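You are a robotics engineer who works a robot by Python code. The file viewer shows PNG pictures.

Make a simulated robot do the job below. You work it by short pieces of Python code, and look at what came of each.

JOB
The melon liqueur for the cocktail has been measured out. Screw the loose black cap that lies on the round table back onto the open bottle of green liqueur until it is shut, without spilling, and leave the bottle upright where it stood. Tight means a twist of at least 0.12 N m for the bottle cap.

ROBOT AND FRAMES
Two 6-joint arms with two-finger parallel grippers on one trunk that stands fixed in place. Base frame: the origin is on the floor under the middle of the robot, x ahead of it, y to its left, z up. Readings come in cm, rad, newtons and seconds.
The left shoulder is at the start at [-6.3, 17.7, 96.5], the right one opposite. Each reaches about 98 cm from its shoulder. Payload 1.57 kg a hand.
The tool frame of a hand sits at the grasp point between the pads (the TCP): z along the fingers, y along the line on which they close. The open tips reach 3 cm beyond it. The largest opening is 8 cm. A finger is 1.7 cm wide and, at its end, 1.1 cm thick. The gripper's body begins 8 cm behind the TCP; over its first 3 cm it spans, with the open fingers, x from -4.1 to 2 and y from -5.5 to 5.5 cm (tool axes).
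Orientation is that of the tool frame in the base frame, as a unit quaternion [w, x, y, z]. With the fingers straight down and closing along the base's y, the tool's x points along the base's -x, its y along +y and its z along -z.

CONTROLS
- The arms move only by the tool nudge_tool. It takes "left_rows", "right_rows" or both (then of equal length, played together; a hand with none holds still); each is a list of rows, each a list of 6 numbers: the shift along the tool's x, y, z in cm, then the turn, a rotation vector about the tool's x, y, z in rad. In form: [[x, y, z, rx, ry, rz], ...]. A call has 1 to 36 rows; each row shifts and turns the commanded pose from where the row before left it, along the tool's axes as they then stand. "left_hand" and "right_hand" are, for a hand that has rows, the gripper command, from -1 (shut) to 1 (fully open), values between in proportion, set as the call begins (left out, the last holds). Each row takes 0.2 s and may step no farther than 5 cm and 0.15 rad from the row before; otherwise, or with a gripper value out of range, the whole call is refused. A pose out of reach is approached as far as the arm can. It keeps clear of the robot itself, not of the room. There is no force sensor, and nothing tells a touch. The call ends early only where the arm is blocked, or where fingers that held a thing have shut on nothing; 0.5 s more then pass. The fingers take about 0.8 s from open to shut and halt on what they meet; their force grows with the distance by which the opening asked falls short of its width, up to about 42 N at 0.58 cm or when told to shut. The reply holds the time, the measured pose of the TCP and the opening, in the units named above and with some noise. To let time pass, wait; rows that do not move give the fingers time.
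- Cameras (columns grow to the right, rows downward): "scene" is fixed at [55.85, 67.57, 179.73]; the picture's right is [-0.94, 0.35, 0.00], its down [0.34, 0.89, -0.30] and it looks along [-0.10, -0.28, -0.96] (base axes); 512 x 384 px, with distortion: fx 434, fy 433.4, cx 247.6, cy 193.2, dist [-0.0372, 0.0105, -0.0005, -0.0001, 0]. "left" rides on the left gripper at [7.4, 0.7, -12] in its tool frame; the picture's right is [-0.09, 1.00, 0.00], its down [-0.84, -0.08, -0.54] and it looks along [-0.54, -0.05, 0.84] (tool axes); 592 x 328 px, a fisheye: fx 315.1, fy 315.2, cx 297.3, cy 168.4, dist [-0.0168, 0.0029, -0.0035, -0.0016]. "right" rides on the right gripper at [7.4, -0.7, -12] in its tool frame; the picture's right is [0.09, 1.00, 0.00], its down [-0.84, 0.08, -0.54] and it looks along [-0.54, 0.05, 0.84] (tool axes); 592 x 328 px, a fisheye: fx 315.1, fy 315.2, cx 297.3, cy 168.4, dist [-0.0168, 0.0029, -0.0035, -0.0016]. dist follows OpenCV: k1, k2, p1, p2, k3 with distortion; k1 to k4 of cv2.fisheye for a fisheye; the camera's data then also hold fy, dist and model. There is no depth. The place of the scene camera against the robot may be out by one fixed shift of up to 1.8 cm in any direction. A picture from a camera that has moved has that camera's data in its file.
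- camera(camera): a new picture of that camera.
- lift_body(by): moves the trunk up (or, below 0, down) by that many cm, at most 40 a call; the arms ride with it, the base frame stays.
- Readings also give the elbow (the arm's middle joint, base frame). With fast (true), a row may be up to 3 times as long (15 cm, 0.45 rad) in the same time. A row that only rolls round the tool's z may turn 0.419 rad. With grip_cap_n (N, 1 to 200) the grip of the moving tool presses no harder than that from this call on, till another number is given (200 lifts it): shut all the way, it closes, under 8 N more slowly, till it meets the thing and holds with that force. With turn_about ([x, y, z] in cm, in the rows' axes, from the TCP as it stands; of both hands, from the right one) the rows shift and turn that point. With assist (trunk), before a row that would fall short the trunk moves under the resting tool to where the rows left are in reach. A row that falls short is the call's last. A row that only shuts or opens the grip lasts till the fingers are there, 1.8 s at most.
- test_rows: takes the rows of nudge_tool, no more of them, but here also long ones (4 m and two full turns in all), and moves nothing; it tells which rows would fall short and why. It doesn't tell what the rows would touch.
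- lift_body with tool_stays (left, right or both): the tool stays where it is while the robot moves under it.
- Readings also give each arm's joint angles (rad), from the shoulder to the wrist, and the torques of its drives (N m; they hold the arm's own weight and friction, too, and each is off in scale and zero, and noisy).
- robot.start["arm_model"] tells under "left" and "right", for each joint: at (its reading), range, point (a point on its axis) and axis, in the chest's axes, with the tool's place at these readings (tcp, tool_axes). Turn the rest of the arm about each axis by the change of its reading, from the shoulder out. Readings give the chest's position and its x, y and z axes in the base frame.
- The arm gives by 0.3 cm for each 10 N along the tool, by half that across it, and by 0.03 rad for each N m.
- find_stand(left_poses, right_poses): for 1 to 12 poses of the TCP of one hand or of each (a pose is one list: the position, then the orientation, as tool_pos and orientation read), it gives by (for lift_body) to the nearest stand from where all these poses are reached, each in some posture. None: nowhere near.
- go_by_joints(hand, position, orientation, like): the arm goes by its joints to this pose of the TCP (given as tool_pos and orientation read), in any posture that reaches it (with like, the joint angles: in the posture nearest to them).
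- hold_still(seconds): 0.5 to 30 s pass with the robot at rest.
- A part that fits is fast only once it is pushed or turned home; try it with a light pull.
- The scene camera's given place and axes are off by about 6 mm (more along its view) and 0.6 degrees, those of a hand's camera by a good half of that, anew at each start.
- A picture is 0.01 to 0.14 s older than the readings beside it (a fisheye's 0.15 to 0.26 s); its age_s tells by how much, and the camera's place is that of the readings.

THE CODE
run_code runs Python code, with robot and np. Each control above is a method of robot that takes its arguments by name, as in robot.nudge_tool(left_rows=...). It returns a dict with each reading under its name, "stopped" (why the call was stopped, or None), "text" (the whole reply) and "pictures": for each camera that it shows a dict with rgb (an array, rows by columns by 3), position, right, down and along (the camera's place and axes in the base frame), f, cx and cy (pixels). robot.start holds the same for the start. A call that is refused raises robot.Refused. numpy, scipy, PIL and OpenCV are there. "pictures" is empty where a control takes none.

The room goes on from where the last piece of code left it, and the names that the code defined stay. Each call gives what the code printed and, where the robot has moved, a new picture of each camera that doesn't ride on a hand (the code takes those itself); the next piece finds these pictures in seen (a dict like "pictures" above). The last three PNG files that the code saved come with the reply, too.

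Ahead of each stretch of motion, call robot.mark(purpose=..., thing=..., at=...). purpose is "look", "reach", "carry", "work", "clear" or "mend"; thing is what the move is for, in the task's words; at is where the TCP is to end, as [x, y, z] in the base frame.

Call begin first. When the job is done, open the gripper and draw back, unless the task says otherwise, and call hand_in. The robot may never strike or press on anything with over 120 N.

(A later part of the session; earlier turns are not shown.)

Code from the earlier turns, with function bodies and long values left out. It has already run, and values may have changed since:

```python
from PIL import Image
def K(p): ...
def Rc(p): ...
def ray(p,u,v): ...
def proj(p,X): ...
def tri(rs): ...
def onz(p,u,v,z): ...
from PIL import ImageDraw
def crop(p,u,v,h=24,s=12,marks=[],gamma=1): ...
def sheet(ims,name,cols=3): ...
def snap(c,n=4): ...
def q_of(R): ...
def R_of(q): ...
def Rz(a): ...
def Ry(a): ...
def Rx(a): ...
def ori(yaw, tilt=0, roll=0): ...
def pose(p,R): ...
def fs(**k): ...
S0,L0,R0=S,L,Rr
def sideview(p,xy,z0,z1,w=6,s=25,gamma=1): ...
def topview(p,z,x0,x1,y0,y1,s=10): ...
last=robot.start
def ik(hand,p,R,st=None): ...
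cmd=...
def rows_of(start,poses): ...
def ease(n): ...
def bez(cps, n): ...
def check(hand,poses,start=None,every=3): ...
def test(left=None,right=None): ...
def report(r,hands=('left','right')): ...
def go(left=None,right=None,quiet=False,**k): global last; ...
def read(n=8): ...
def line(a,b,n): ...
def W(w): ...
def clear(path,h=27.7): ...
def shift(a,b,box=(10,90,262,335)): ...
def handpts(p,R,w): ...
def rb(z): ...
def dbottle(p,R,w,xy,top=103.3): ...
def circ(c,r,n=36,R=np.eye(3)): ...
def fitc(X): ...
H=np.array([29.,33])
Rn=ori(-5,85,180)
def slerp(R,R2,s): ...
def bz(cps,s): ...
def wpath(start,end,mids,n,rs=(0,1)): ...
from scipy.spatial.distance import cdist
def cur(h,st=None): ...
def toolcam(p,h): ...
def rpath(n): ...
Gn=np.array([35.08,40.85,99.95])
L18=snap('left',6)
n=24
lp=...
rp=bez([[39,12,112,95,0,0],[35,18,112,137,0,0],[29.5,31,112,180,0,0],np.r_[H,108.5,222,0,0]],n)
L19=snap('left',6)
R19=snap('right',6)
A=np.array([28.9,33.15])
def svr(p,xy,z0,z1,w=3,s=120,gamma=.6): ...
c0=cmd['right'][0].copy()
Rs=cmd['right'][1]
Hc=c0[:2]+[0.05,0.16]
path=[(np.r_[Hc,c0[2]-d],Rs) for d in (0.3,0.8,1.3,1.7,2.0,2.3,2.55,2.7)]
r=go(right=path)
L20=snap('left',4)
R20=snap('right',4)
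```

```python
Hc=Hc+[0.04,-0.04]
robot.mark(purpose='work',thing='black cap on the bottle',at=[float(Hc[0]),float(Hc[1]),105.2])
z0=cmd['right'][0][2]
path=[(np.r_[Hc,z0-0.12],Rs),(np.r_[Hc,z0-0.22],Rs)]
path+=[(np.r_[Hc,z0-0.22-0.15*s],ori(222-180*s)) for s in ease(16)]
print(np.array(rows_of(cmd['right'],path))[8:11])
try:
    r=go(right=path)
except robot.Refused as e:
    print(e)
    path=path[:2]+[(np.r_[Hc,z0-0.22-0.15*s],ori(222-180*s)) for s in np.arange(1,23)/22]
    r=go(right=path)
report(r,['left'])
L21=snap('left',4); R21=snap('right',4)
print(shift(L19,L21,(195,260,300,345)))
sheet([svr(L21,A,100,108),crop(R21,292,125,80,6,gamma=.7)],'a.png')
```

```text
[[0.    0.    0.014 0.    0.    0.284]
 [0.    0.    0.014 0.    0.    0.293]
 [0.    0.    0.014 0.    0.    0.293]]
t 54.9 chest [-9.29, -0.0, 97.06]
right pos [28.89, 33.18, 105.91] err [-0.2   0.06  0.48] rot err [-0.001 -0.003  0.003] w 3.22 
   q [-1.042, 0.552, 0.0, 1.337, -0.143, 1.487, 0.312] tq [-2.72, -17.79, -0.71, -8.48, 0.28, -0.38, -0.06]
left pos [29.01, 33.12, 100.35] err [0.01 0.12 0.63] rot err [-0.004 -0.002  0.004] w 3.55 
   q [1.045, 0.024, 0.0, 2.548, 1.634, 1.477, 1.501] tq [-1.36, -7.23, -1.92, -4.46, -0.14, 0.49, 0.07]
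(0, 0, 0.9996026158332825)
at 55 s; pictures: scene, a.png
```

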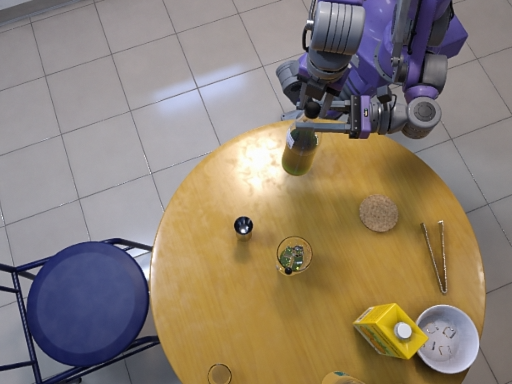

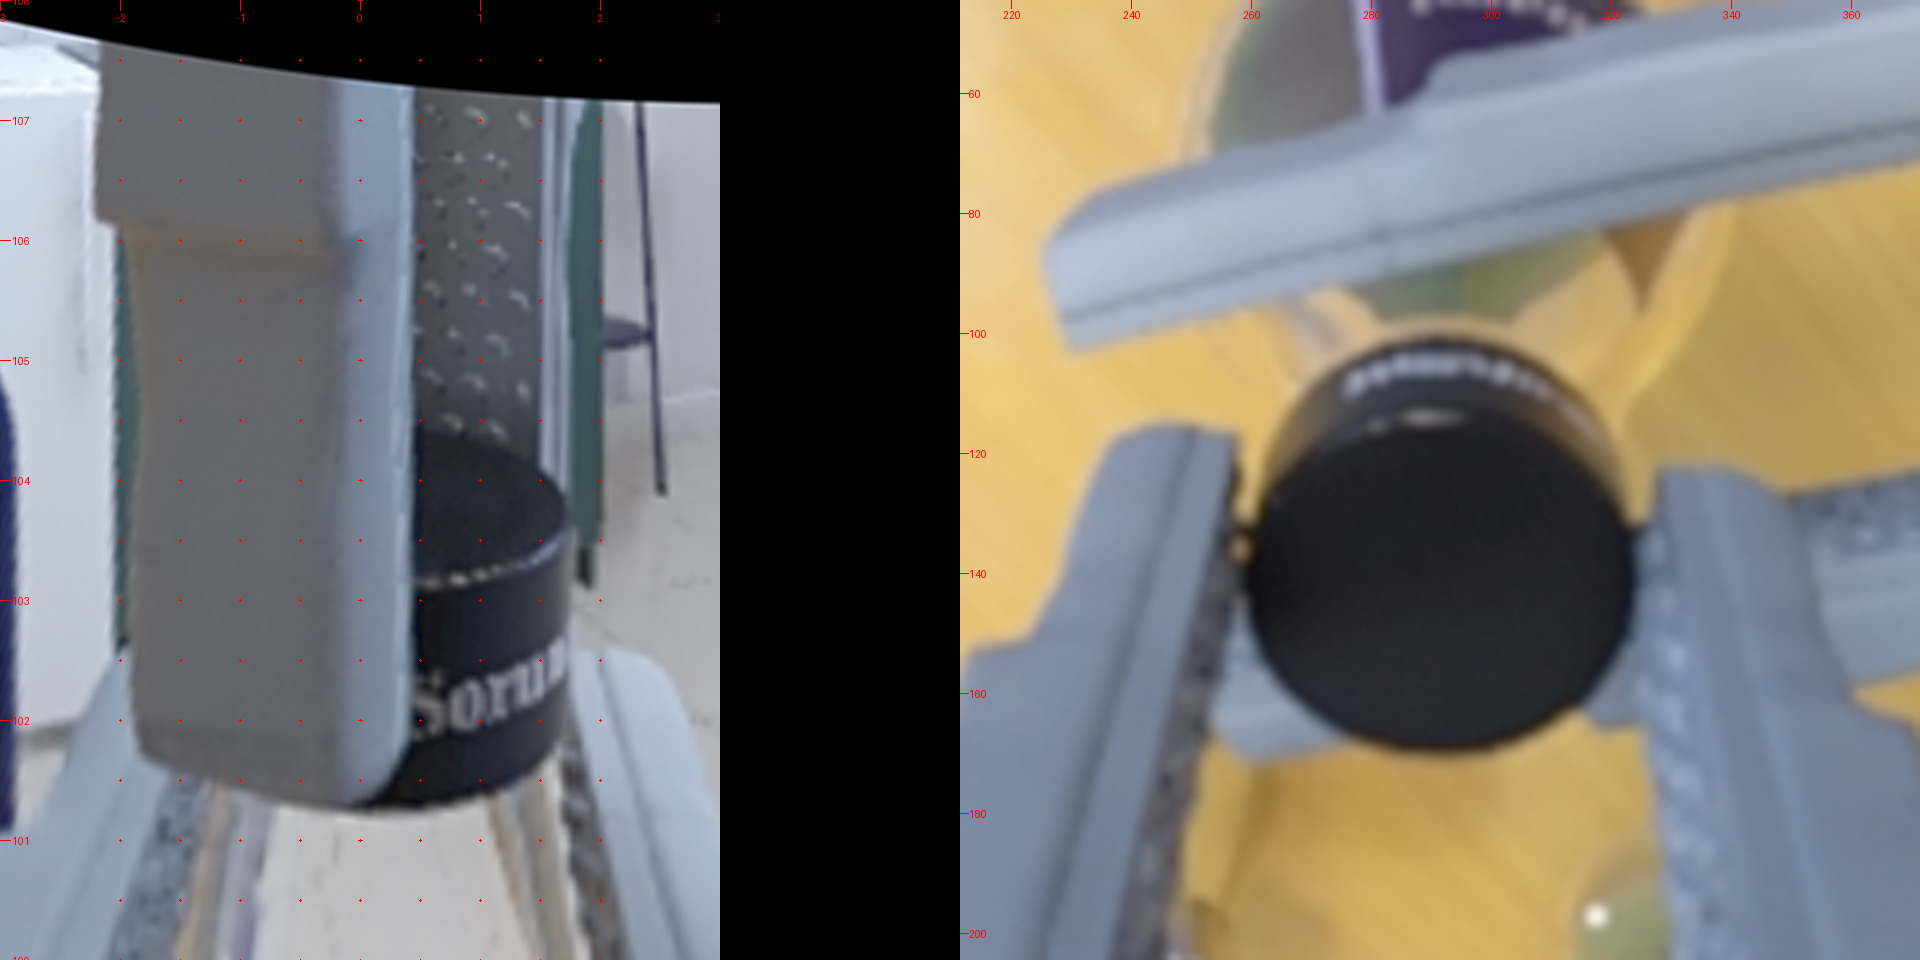

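```python
yaw=42
def turn(deg,n,dz):
    global yaw
    z=cmd['right'][0][2]
    r=go(right=[(np.r_[Hc,z-dz*s],ori(yaw-deg*s)) for s in ease(n)]); yaw-=deg
    report(r,['left']); return r
r=turn(100,11,0.08)
R22=snap('right',3); L22=snap('left',3)
print(shift(R21,R22,(100,112,272,305)))
if r['right_joint torques'][6]<0.1 and not r['stopped']:
    r=turn(50,8,0.04)
R23=snap('right',3); L23=snap('left',3)
print(shift(R21,R23,(100,112,272,305)),shift(L19,L23,(195,260,300,345)))
sheet([crop(p,297,110,60,5,gamma=.6) for p in(L21,L22,L23)]+[crop(p,292,130,60,5,gamma=.6) for p in(R21,R22,R23)],'a.png')
```

```text
t 57.4 chest [-9.31, 0.01, 97.06]
right pos [28.96, 33.15, 105.81] err [-0.13  0.03  0.46] rot err [ 0.004 -0.     0.005] w 3.22 
   q [-1.04, 0.552, 0.0, 1.34, -0.14, 1.485, 2.056] tq [-0.88, -18.3, -0.71, -8.82, -0.57, -0.08, -0.02]
left pos [28.99, 33.08, 100.35] err [-0.01  0.08  0.63] rot err [-0.002 -0.003  0.003] w 3.55 
   q [1.044, 0.024, 0.0, 2.55, 1.635, 1.477, 1.497] tq [-0.76, -7.51, -1.78, -5.28, -0.38, 0.22, 0.15]
(0, 0, 0.8742507696151733)
t 59.3 chest [-9.29, 0.02, 97.06]
right pos [28.96, 33.21, 105.65] err [-0.13  0.09  0.34] rot err [-0.002 -0.004  0.003] w 3.22 
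   q [-1.042, 0.557, 0.0, 1.339, -0.143, 1.489, 2.929] tq [-1.65, -18.51, -0.68, -8.5, -0.29, -0.22, -0.01]
left pos [29.03, 33.1, 100.35] err [0.03 0.1  0.63] rot err [-0.004 -0.002  0.001] w 3.55 
   q [1.044, 0.024, 0.0, 2.548, 1.634, 1.477, 1.499] tq [-1.09, -7.38, -1.82, -4.9, -0.36, 0.45, 0.15]
(0, 0, 0.8356231451034546) (0, 0, 0.9989548921585083)
at 59 s; pictures: scene, a.png
```

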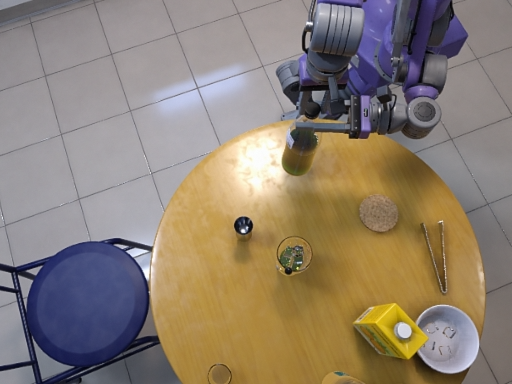

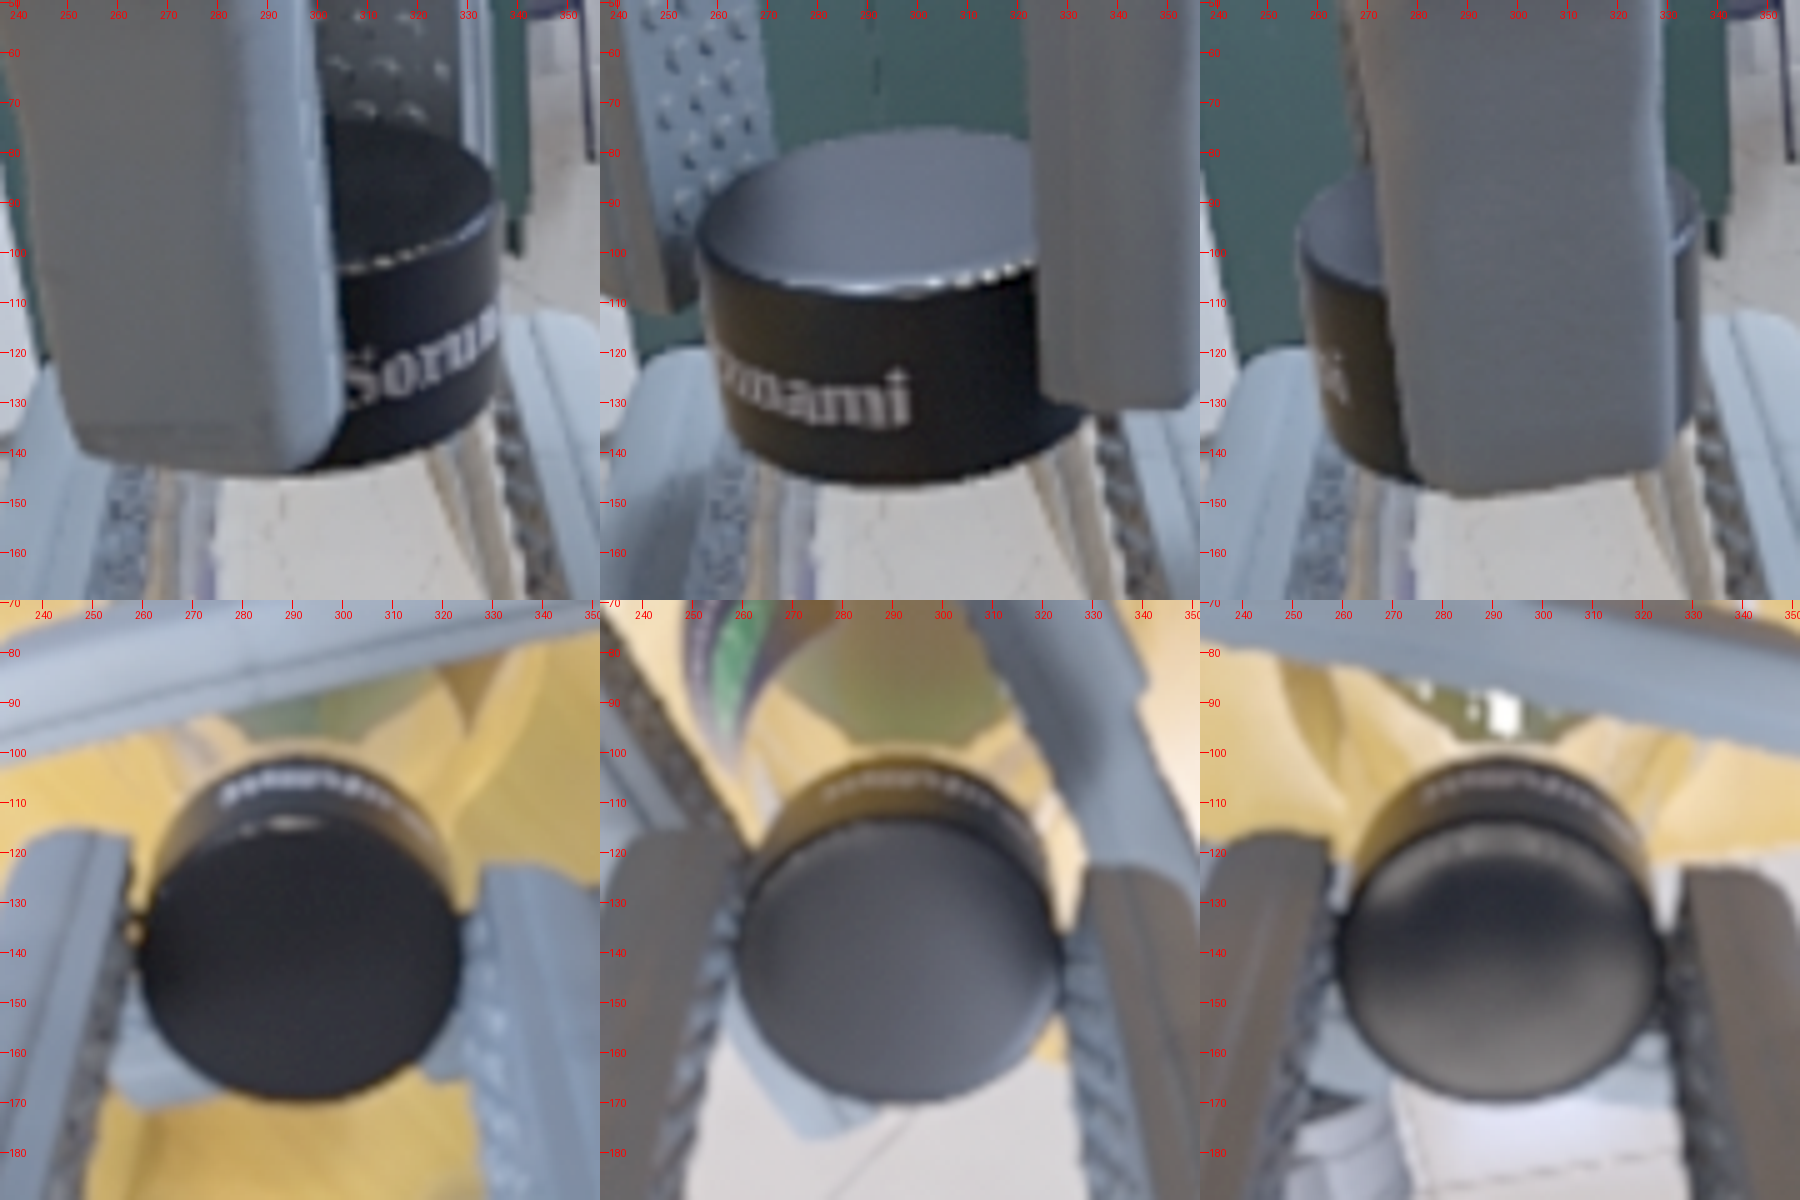

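```python
r=go(right=[tuple(cmd['right'])],right_hand=W(4.6),quiet=True)
z=cmd['right'][0][2]
r=go(right=[(np.r_[Hc,z],ori(yaw+230*s)) for s in ease(15)]); yaw+=230
L24=snap('left',3); R24=snap('right',3)
r=go(right=[tuple(cmd['right'])],right_hand=-1,grip_cap_n=25)
L25=snap('left',3); R25=snap('right',3)
r=turn(45,6,0.08)
L26=snap('left',3); R26=snap('right',3)
sheet([crop(p,297,110,60,5,gamma=.6) for p in(L24,L25,L26)]+[crop(p,292,130,60,5,gamma=.6) for p in(R24,R25,R26)],'a.png')
```

```text
t 63.5 chest [-9.29, 0.02, 97.06]
right pos [29.03, 33.08, 105.5] err [-0.06 -0.04  0.19] rot err [ 0.004 -0.     0.002] w 4.62 
   q [-1.038, 0.553, 0.0, 1.344, -0.138, 1.485, -1.086] tq [-2.66, -19.73, -0.68, -10.25, 0.01, 0.01, -0.06]
t 64.8 chest [-9.29, 0.02, 97.06]
right pos [28.98, 33.03, 105.5] err [-0.11 -0.09  0.19] rot err [ 0.004  0.003 -0.001] w 3.25 
   q [-1.038, 0.552, 0.0, 1.346, -0.136, 1.487, -1.084] tq [-2.05, -20.38, -0.63, -10.01, -0.13, -0.24, -0.05]
t 66.5 chest [-9.29, 0.01, 97.06]
right pos [28.93, 33.19, 105.47] err [-0.16  0.07  0.24] rot err [0.    0.    0.012] w 3.27 
   q [-1.04, 0.557, 0.0, 1.342, -0.141, 1.492, -0.311] tq [-1.74, -19.58, -0.64, -8.94, 0.14, -0.05, 0.51]
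left pos [28.98, 33.05, 100.24] err [-0.02  0.05  0.52] rot err [-0.002 -0.004 -0.016] w 3.5 
   q [1.045, 0.035, 0.0, 2.548, 1.634, 1.497, 1.497] tq [0.29, -7.04, -1.66, -4.85, -0.14, -0.52, 0.14]
at 67 s; pictures: scene, a.png
```

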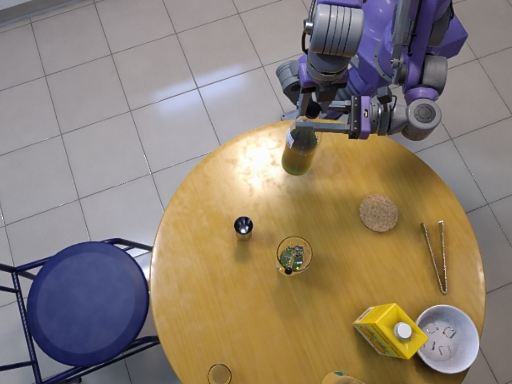

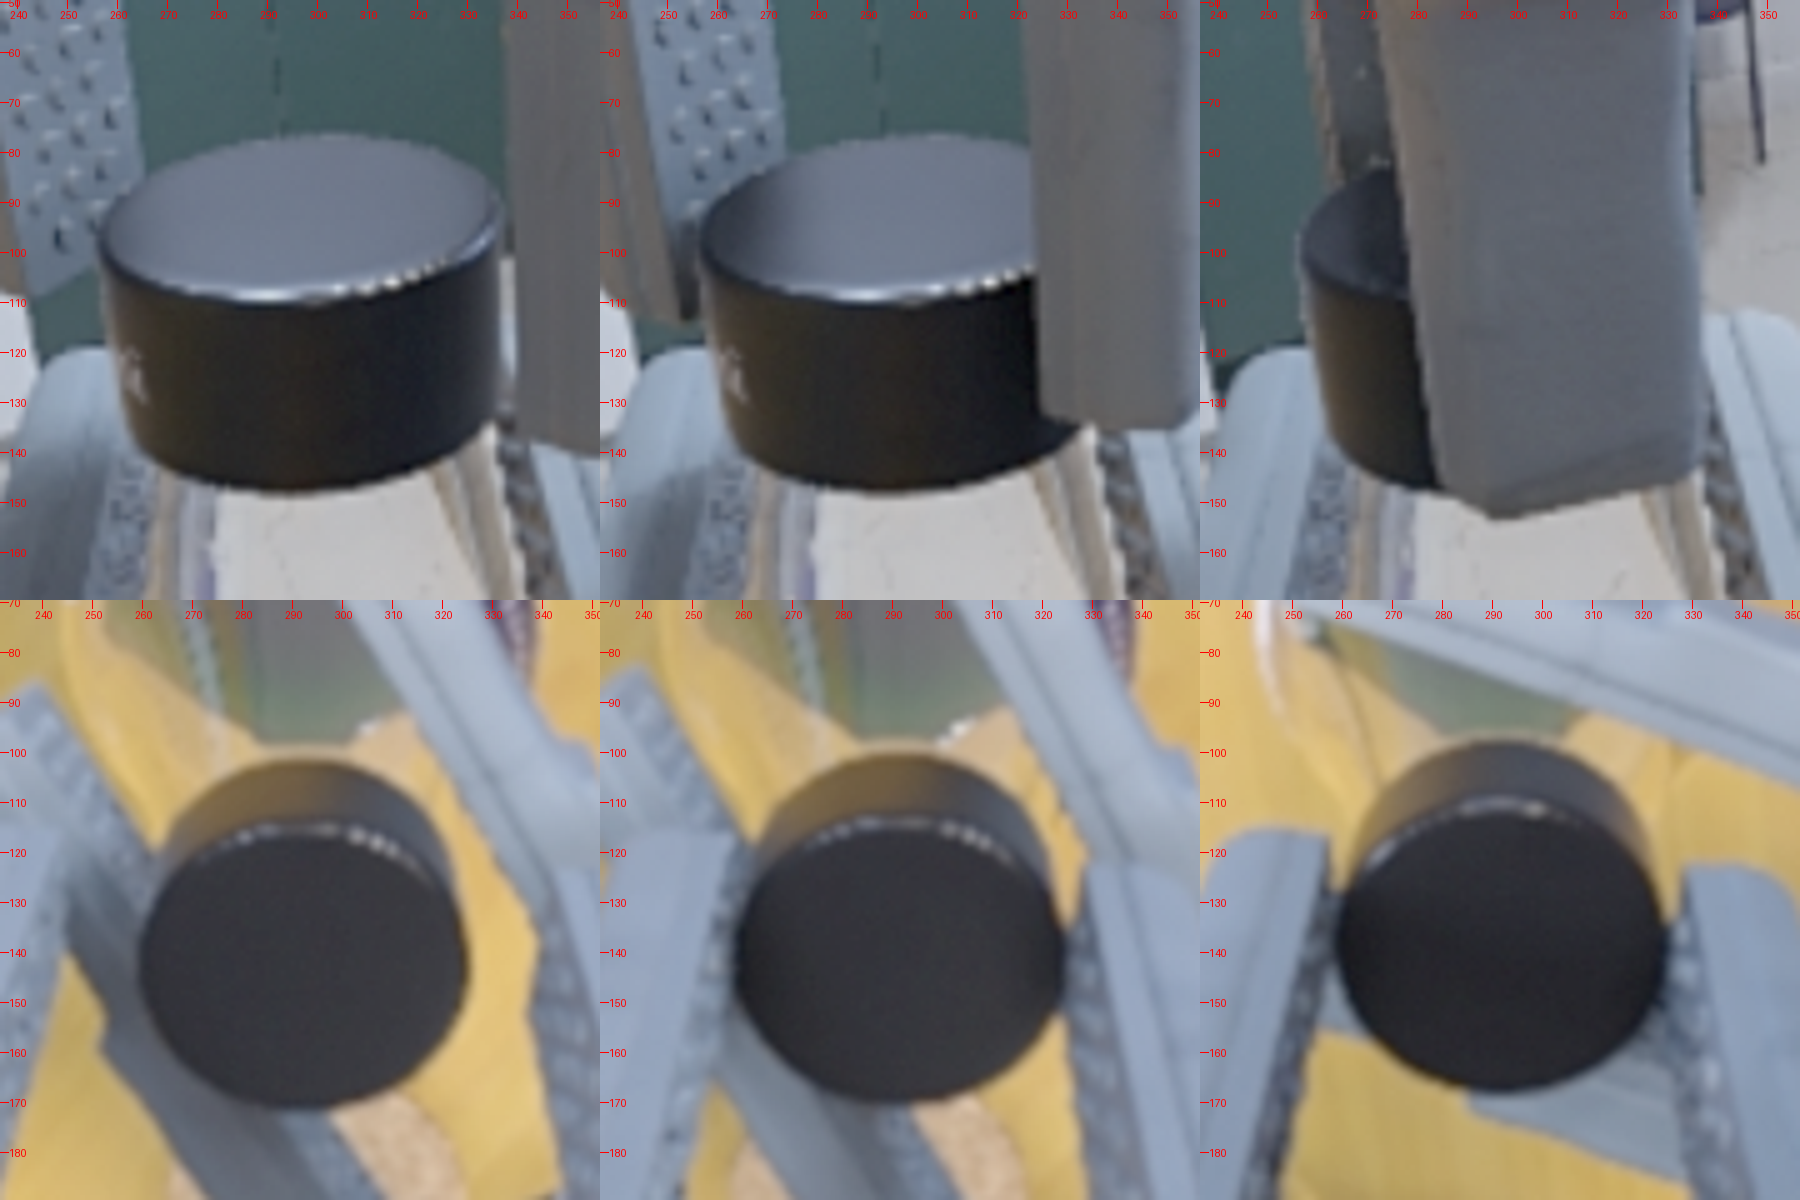

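```python
print(shift(L19,L26,(195,260,300,345)))
robot.mark(purpose='clear',thing='black cap on the bottle',at=[38,0,116])
r=go(right=[tuple(cmd['right'])],right_hand=W(5.5)); report(r,['left'])
L27=snap('left',4); S27=snap('scene',3)
print(shift(L19,L27,(195,260,300,345)))
sheet([crop(p,300,165,105,4,gamma=.7) for p in(L19,L27)],'a.png')
rp=bez([np.r_[cmd['right'][0],yaw,0,0],np.r_[Hc,112,yaw,0,0],[33,25,114,60,0,0],[39,0,116,20,0,0]],16)
check('right',rp,every=2);test(right=rp)
print([float(round(dbottle(p,R,5.5,H,103.6),1)) for p,R in rp])
```

```text
(0, 0, 0.9964169859886169)
t 67.1 chest [-9.29, 0.02, 97.05]
right pos [28.9, 33.2, 105.4] err [-0.19  0.08  0.17] rot err [-0.003  0.     0.003] w 5.47 
   q [-1.04, 0.555, 0.0, 1.347, -0.141, 1.491, -0.302] tq [-2.61, -19.77, -0.13, -10.11, 0.08, 0.01, -0.01]
left pos [28.96, 33.09, 100.24] err [-0.04  0.09  0.52] rot err [-0.001 -0.003  0.001] w 3.5 
   q [1.045, 0.026, 0.0, 2.55, 1.635, 1.48, 1.497] tq [-0.53, -7.17, -1.85, -5.47, -0.39, -0.04, 0.16]
(0, 0, 0.99854576587677)
max step 4.45 0.124
0 [ 29.1  33.1 105.5] [-1.037  0.555  0.     1.348 -0.139  1.489 -0.301]
2 [ 29.2  32.9 107. ] [-1.037  0.56   0.     1.295 -0.139  1.489 -0.293]
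4 [ 29.7  31.7 109.2] [-1.025  0.55   0.     1.225 -0.138  1.487 -0.264]
6 [ 30.9  28.5 111.4] [-0.982  0.493  0.     1.177 -0.135  1.481 -0.202]
8 [ 32.8  22.7 113.2] [-0.894  0.38   0.     1.162 -0.126  1.47  -0.109]
10 [ 35.2  14.8 114.5] [-0.754  0.249  0.     1.152 -0.111  1.453 -0.011]
12 [ 37.4   6.5 115.4] [-0.583  0.151  0.     1.133 -0.09   1.436  0.057]
14 [ 38.8   0.8 115.9] [-0.454  0.109  0.     1.114 -0.071  1.426  0.086]
15 [ 39.   0. 116.] [-0.434  0.105  0.     1.111 -0.068  1.425  0.09 ]
every row is in reach
[1.4, 1.4, 1.4, 1.8, 2.7, 3.8, 5.0, 6.6, 9.0, 12.2, 16.0, 20.1, 24.0, 27.4, 29.7, 30.5]
at 67 s; pictures: scene, a.png
```

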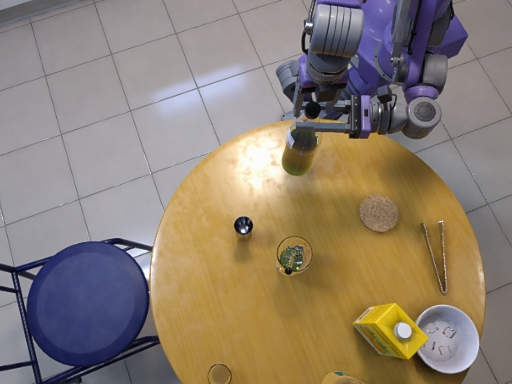

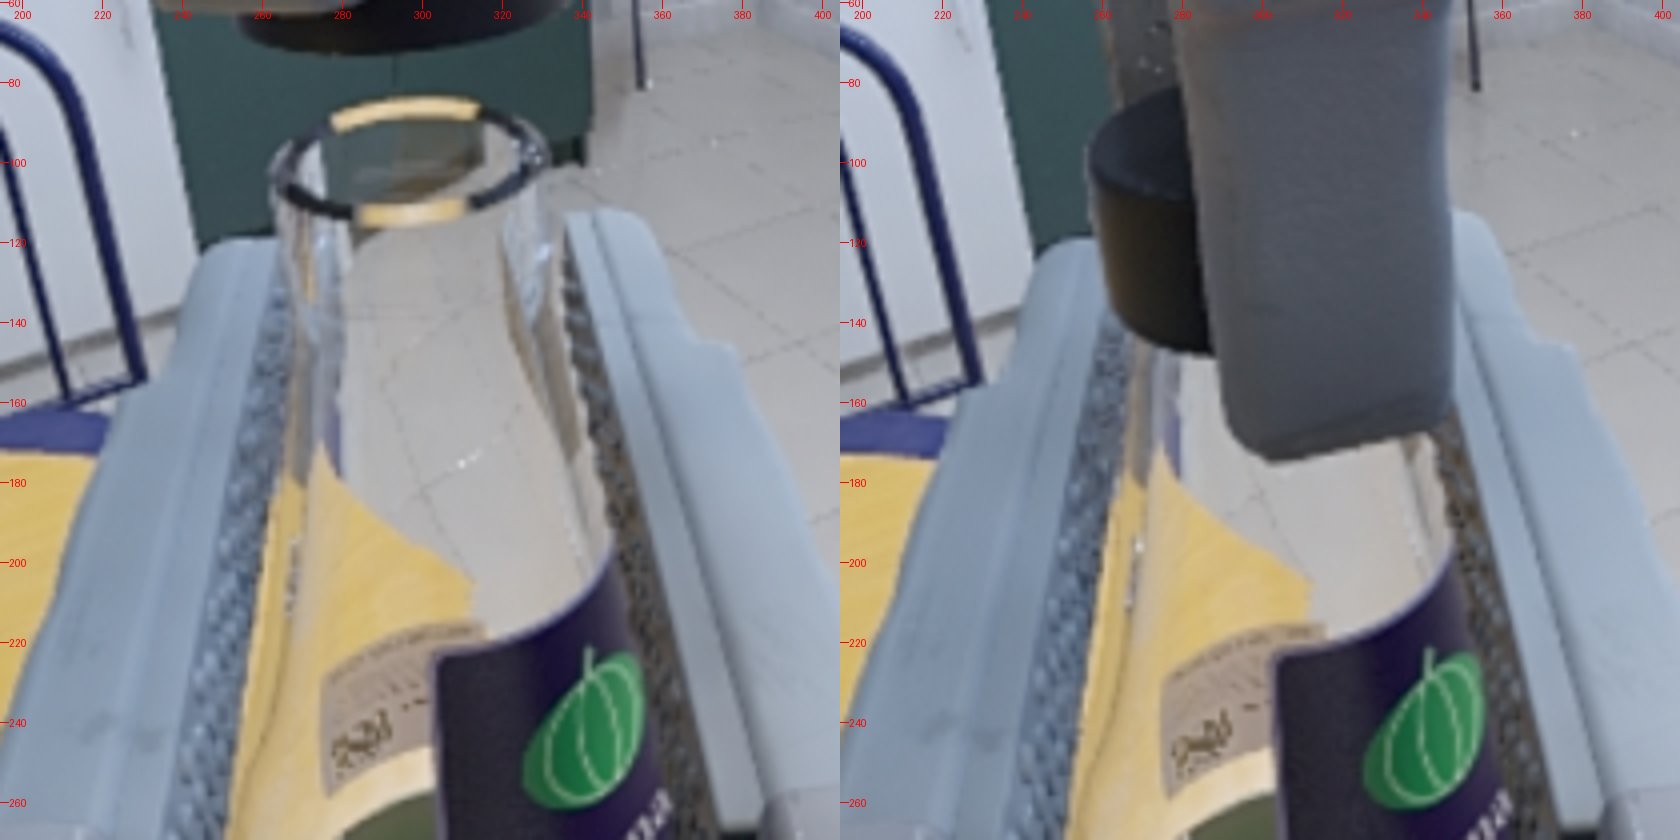

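```python
r=go(right=rp,right_hand=1)
L28=snap('left',4)
sheet([svr(L19,A,100,106),svr(L28,A,100,106)],'a.png')
Bf=np.array([60.8,66.0])
cps=[np.r_[cmd['left'][0],-25,85,180],[29.5,33,112,-23,85,180],[42,34,118,-15,85,180],[60,38,116,-5,85,180],[61.5,56,116,-5,85,180],[60.8,65,115,-5,85,180],np.r_[Bf,108,-5,85,180],np.r_[Bf,101.2,-5,85,180]]
back=bez(cps,36)
check('left',back); clear(back,26.8); test(left=back)
print([float(cdist(handpts(*a,3.6),handpts(*cmd['right'],8)).min().round(1)) for a in back[::3]])
```

```text
t 70.8 chest [-9.3, 0.02, 97.06]
right pos [38.9, -0.27, 116.14] err [-0.1  -0.27  0.14] rot err [ 0.004 -0.001  0.001] w 7.97 
   q [-0.429, 0.099, 0.0, 1.103, -0.065, 1.422, 0.084] tq [-0.73, -13.61, -0.55, -10.16, -0.04, -0.06, -0.11]
max step 3.24 0.028
0 [29.  33.  99.9] [1.04  0.039 0.    2.569 1.63  1.475 1.497]
3 [ 29.4  33.  102.5] [ 1.04  -0.071  0.     2.428  1.631  1.465  1.498]
6 [ 31.5  33.3 106.9] [ 0.999 -0.206  0.     2.202  1.634  1.392  1.498]
9 [ 36.6  34.4 111.2] [ 0.891 -0.234  0.     2.009  1.64   1.224  1.495]
12 [ 44.2  37.5 114.2] [ 0.776 -0.115  0.     1.896  1.652  1.028  1.489]
15 [ 51.8  43.2 115.4] [0.731 0.095 0.    1.822 1.662 0.906 1.487]
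18 [ 57.2  50.7 115. ] [0.754 0.326 0.    1.753 1.666 0.878 1.491]
21 [ 59.9  57.9 113.3] [0.804 0.534 0.    1.698 1.664 0.902 1.497]
24 [ 60.7  62.9 110.4] [0.842 0.687 0.    1.688 1.662 0.933 1.502]
27 [ 60.8  65.2 106.9] [0.858 0.779 0.    1.73  1.661 0.947 1.504]
30 [ 60.8  65.9 103.7] [0.859 0.83  0.    1.793 1.661 0.948 1.504]
33 [ 60.8  66.  101.6] [0.856 0.857 0.    1.836 1.662 0.945 1.504]
35 [ 60.8  66.  101.2] [0.855 0.863 0.    1.845 1.662 0.944 1.504]
jigger 4.1
glass 8.8
stirrer 10.5
shot 2.8
every row is in reach
[27.8, 26.6, 25.1, 25.3, 29.0, 33.2, 40.8, 48.1, 53.4, 56.3, 57.2, 57.6]
at 71 s; pictures: scene, a.png
```

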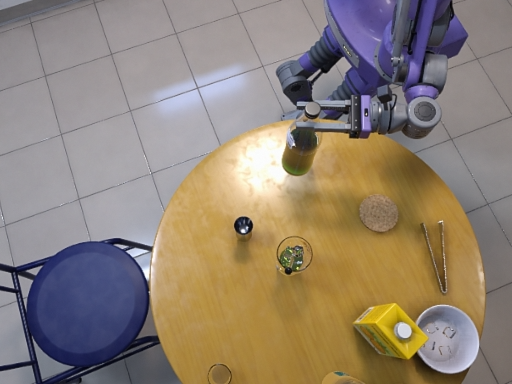

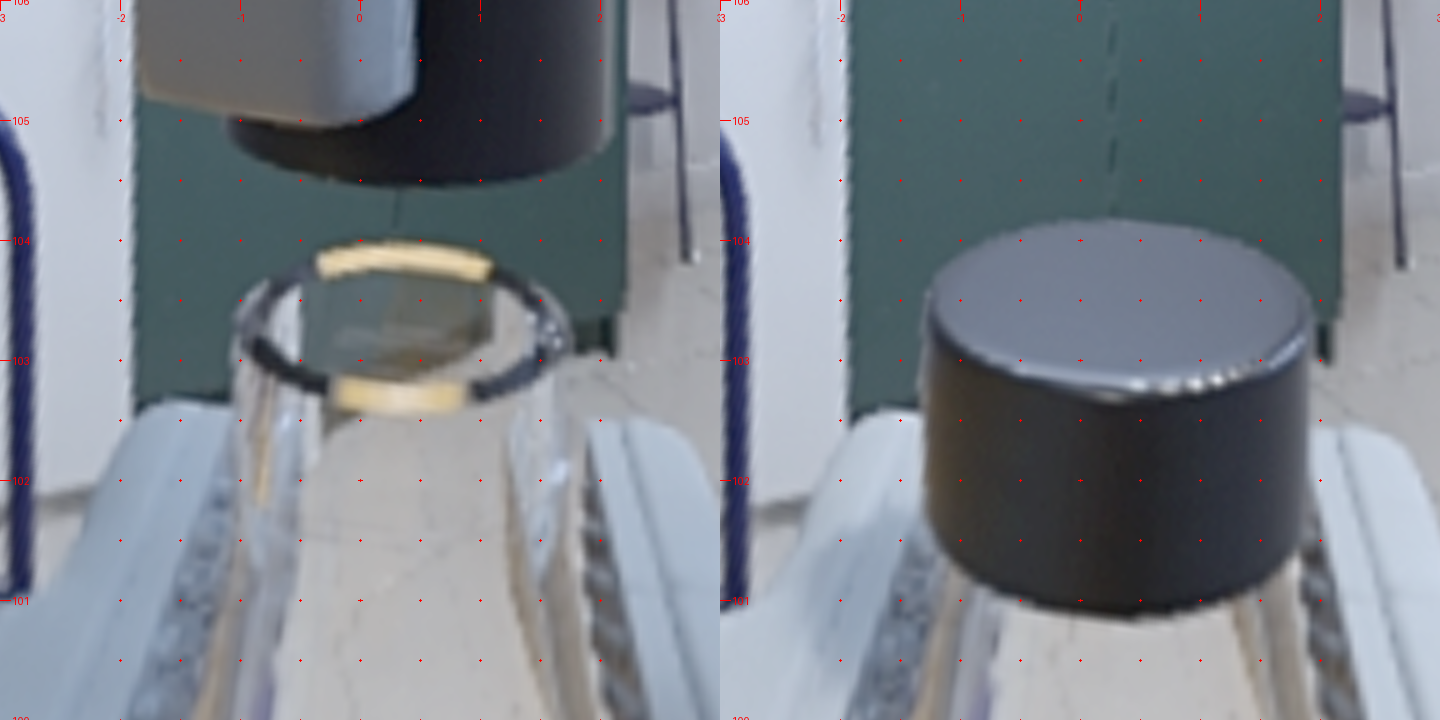

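```python
for k in (2,3,4): cps[k][2]+=1
back=bez(cps,36)
robot.mark(purpose='carry',thing='shut bottle of green liqueur',at=[60.8,66.0,99.8])
r=go(left=back)
L29=snap('left',3); sh=shift(L28,L29,(195,260,303,345)); print(sh)
if not r['stopped'] and abs(sh[0])<=2 and abs(sh[1])<=3:
    r=go(left=line(cmd['left'],(np.r_[Bf,99.75],Rn),5))
L30=snap('left',3); S30=snap('scene',3)
sheet([crop(L30,300,165,105,3,gamma=.7),crop(S0,223,335,45,7),crop(S30,223,335,45,7)],'a.png')
```

```text
t 78.5 chest [-9.34, 0.03, 96.93]
left pos [60.82, 66.07, 101.24] err [0.02 0.07 0.04] rot err [0.002 0.    0.005] w 3.49 
   q [0.857, 0.853, 0.0, 1.845, 1.66, 0.942, 1.501] tq [3.49, -23.52, -1.95, -14.61, 3.08, 0.04, 0.12]
(0, 1, 0.8281965255737305)
t 79.8 chest [-9.29, -0.01, 97.03]
left pos [60.57, 66.25, 100.32] err [-0.23  0.25  0.57] rot err [ 0.005 -0.001  0.005] w 3.49 
   q [0.857, 0.871, 0.0, 1.868, 1.663, 0.942, 1.497] tq [1.6, -20.68, -1.83, -9.52, 0.4, 0.15, 0.21]
at 80 s; pictures: scene, a.png
```

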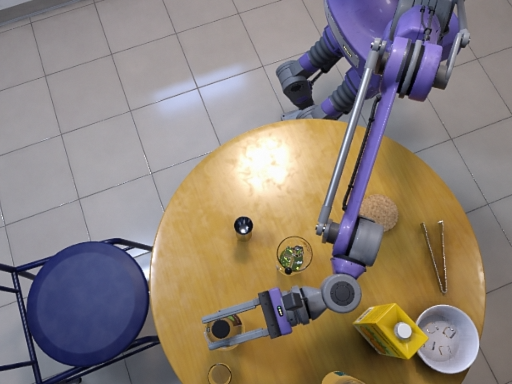

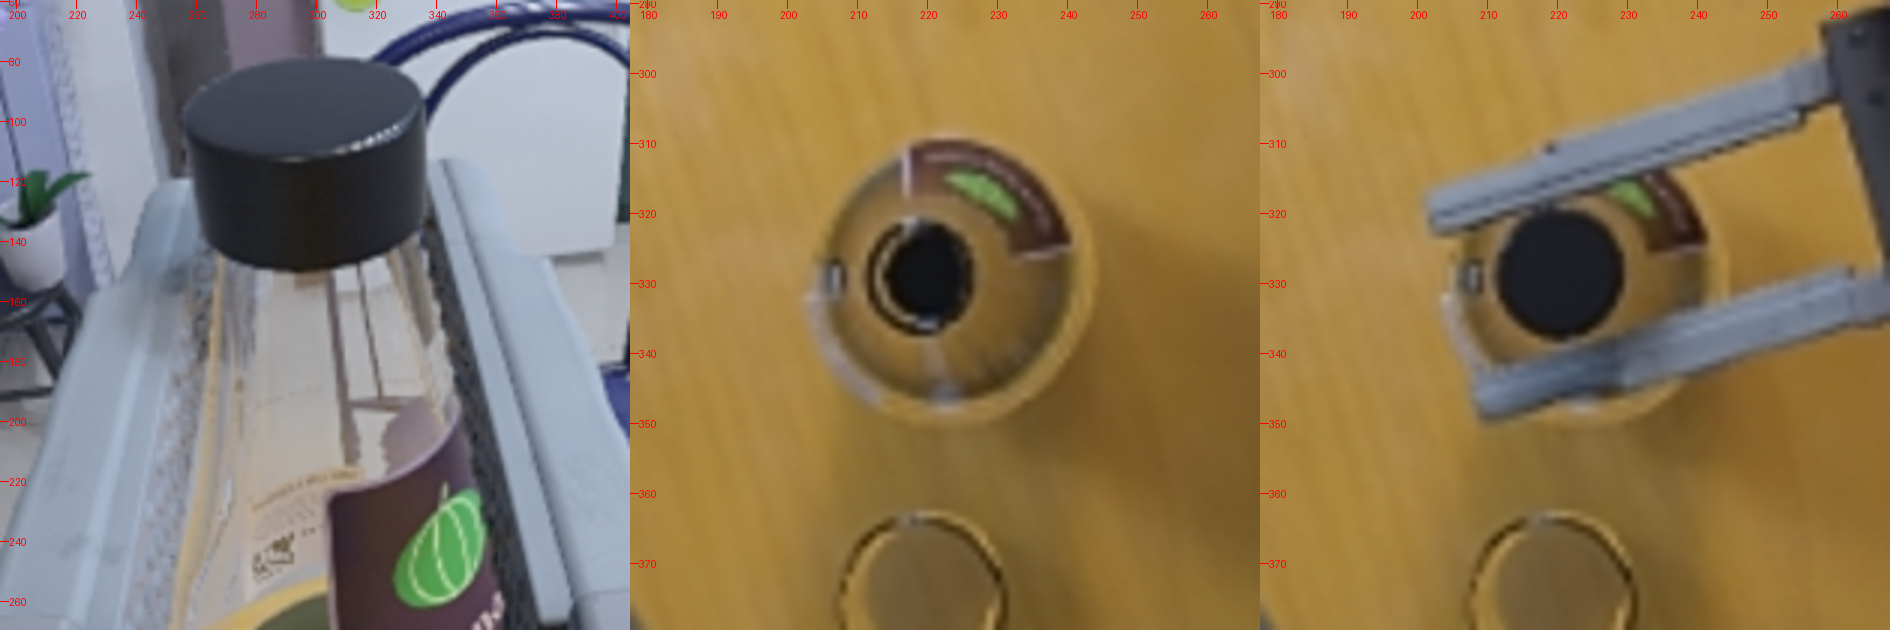

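```python
robot.mark(purpose='clear',thing='shut bottle of green liqueur',at=[47,52,118])
r=go(left=[tuple(cmd['left'])],left_hand=1)
path=bez([np.r_[cmd['left'][0],-5,85,180],[57,66.3,108,-5,85,180],[52,65,116,-5,85,180],[47,52,118,-5,85,180]],13)
print([float(round(dbottle(p,R,8,np.array([60.6,66.2]),103.6),1)) for p,R in path])
r=go(left=path)
S31=snap('scene',4); L31=snap('left',3); R31=snap('right',3)
sheet([Image.fromarray(p['rgb']).resize((896,672),Image.BICUBIC) for p in(S0,S31)],'a.png')
sheet([Image.fromarray(p['rgb']).resize((1184,656),Image.BICUBIC) for p in(L31,R31)],'b.png',1)
```

```text
t 81.4 chest [-9.31, -0.02, 97.01]
left pos [60.76, 66.1, 99.86] err [-0.04  0.1   0.11] rot err [ 0.005 -0.004  0.002] w 7.96 
   q [0.855, 0.88, 0.0, 1.871, 1.665, 0.942, 1.497] tq [1.87, -20.73, -1.89, -11.27, 0.99, -0.15, 0.12]
[2.0, 2.3, 2.4, 2.2, 3.4, 5.6, 8.0, 10.4, 12.5, 14.6, 16.4, 17.7, 18.2]
t 84.3 chest [-9.32, -0.03, 97.01]
left pos [46.88, 52.23, 118.32] err [-0.12  0.23  0.32] rot err [ 0.005 -0.003  0.005] w 7.96 
   q [0.929, 0.124, 0.0, 1.752, 1.66, 1.014, 1.506] tq [0.32, -11.26, -1.85, -11.33, 1.05, -0.08, 0.14]
at 84 s; pictures: scene, a.png, b.png
```

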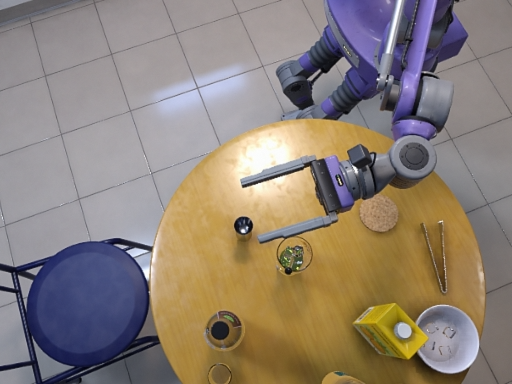

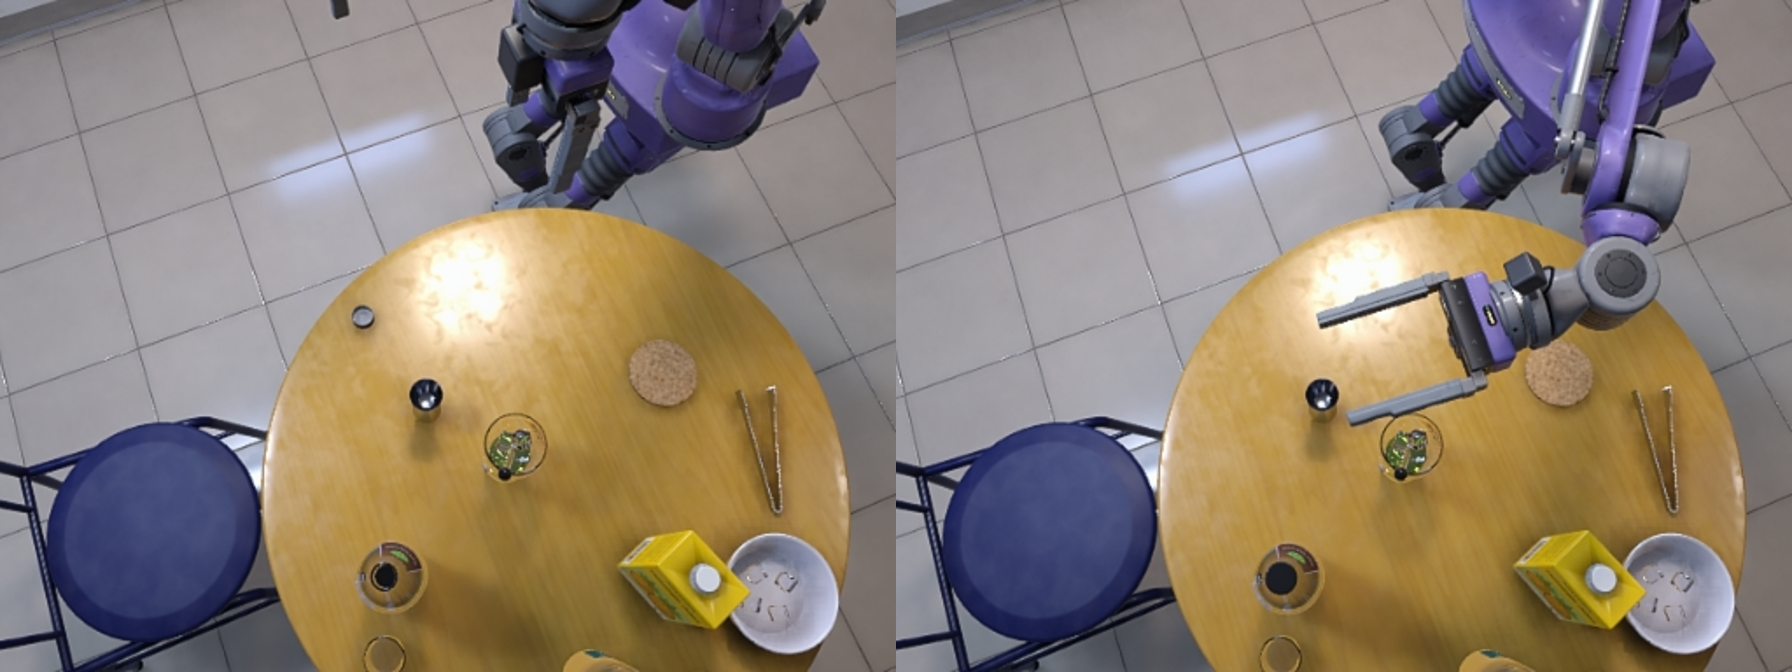

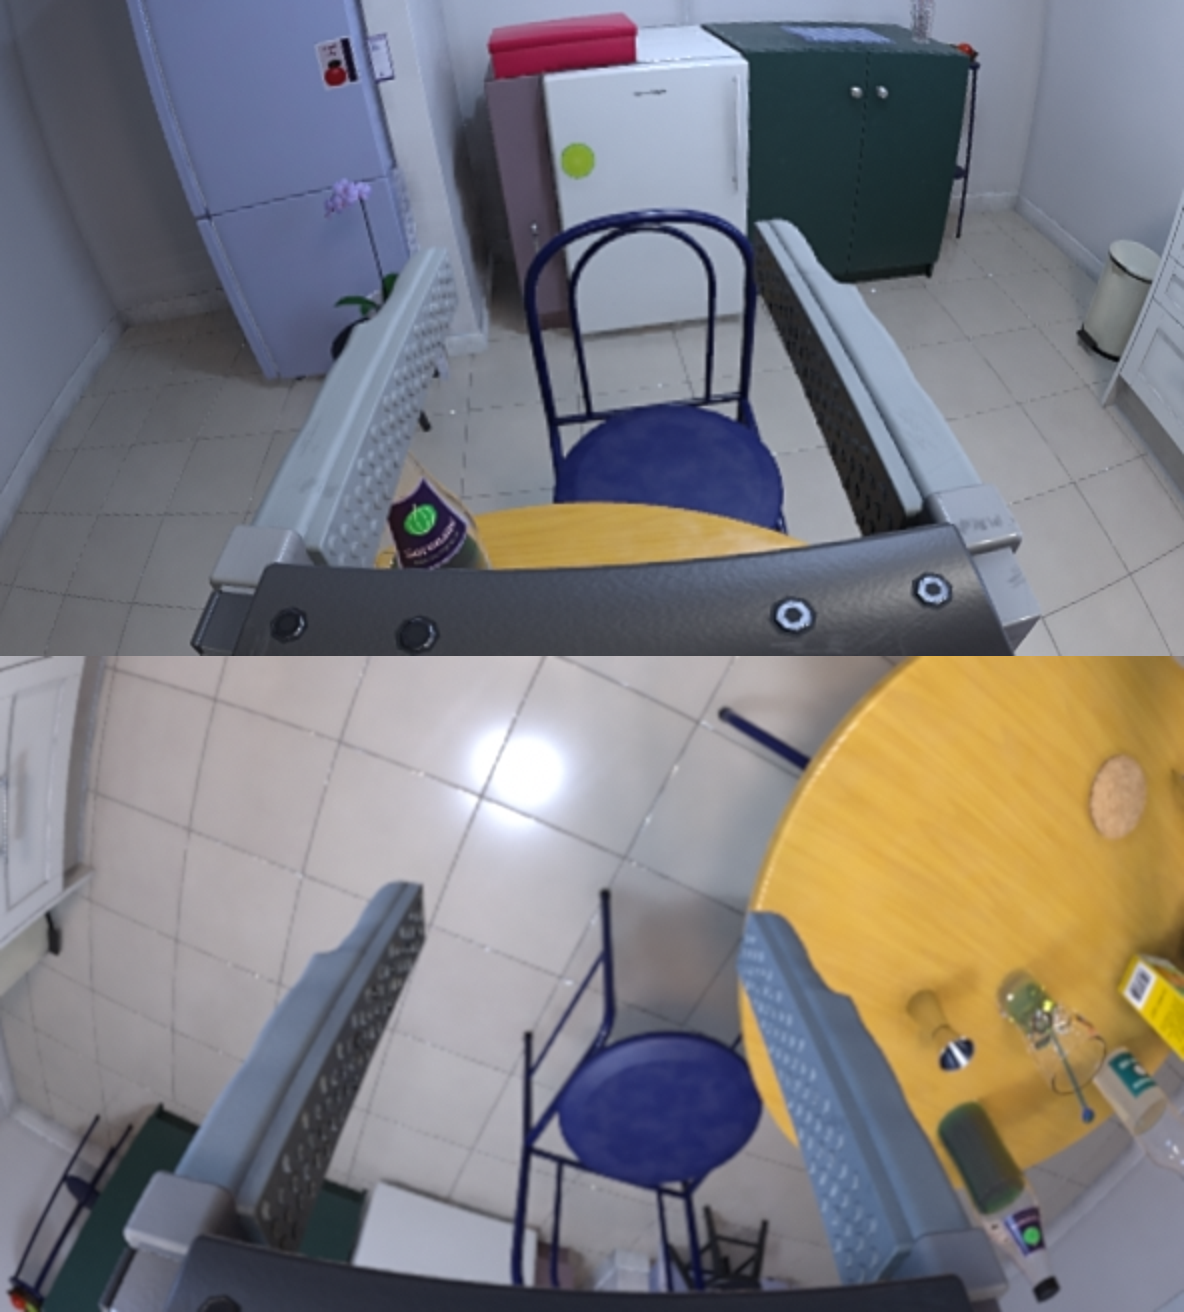

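Request:
hand_in()

```text
Handed in.
```

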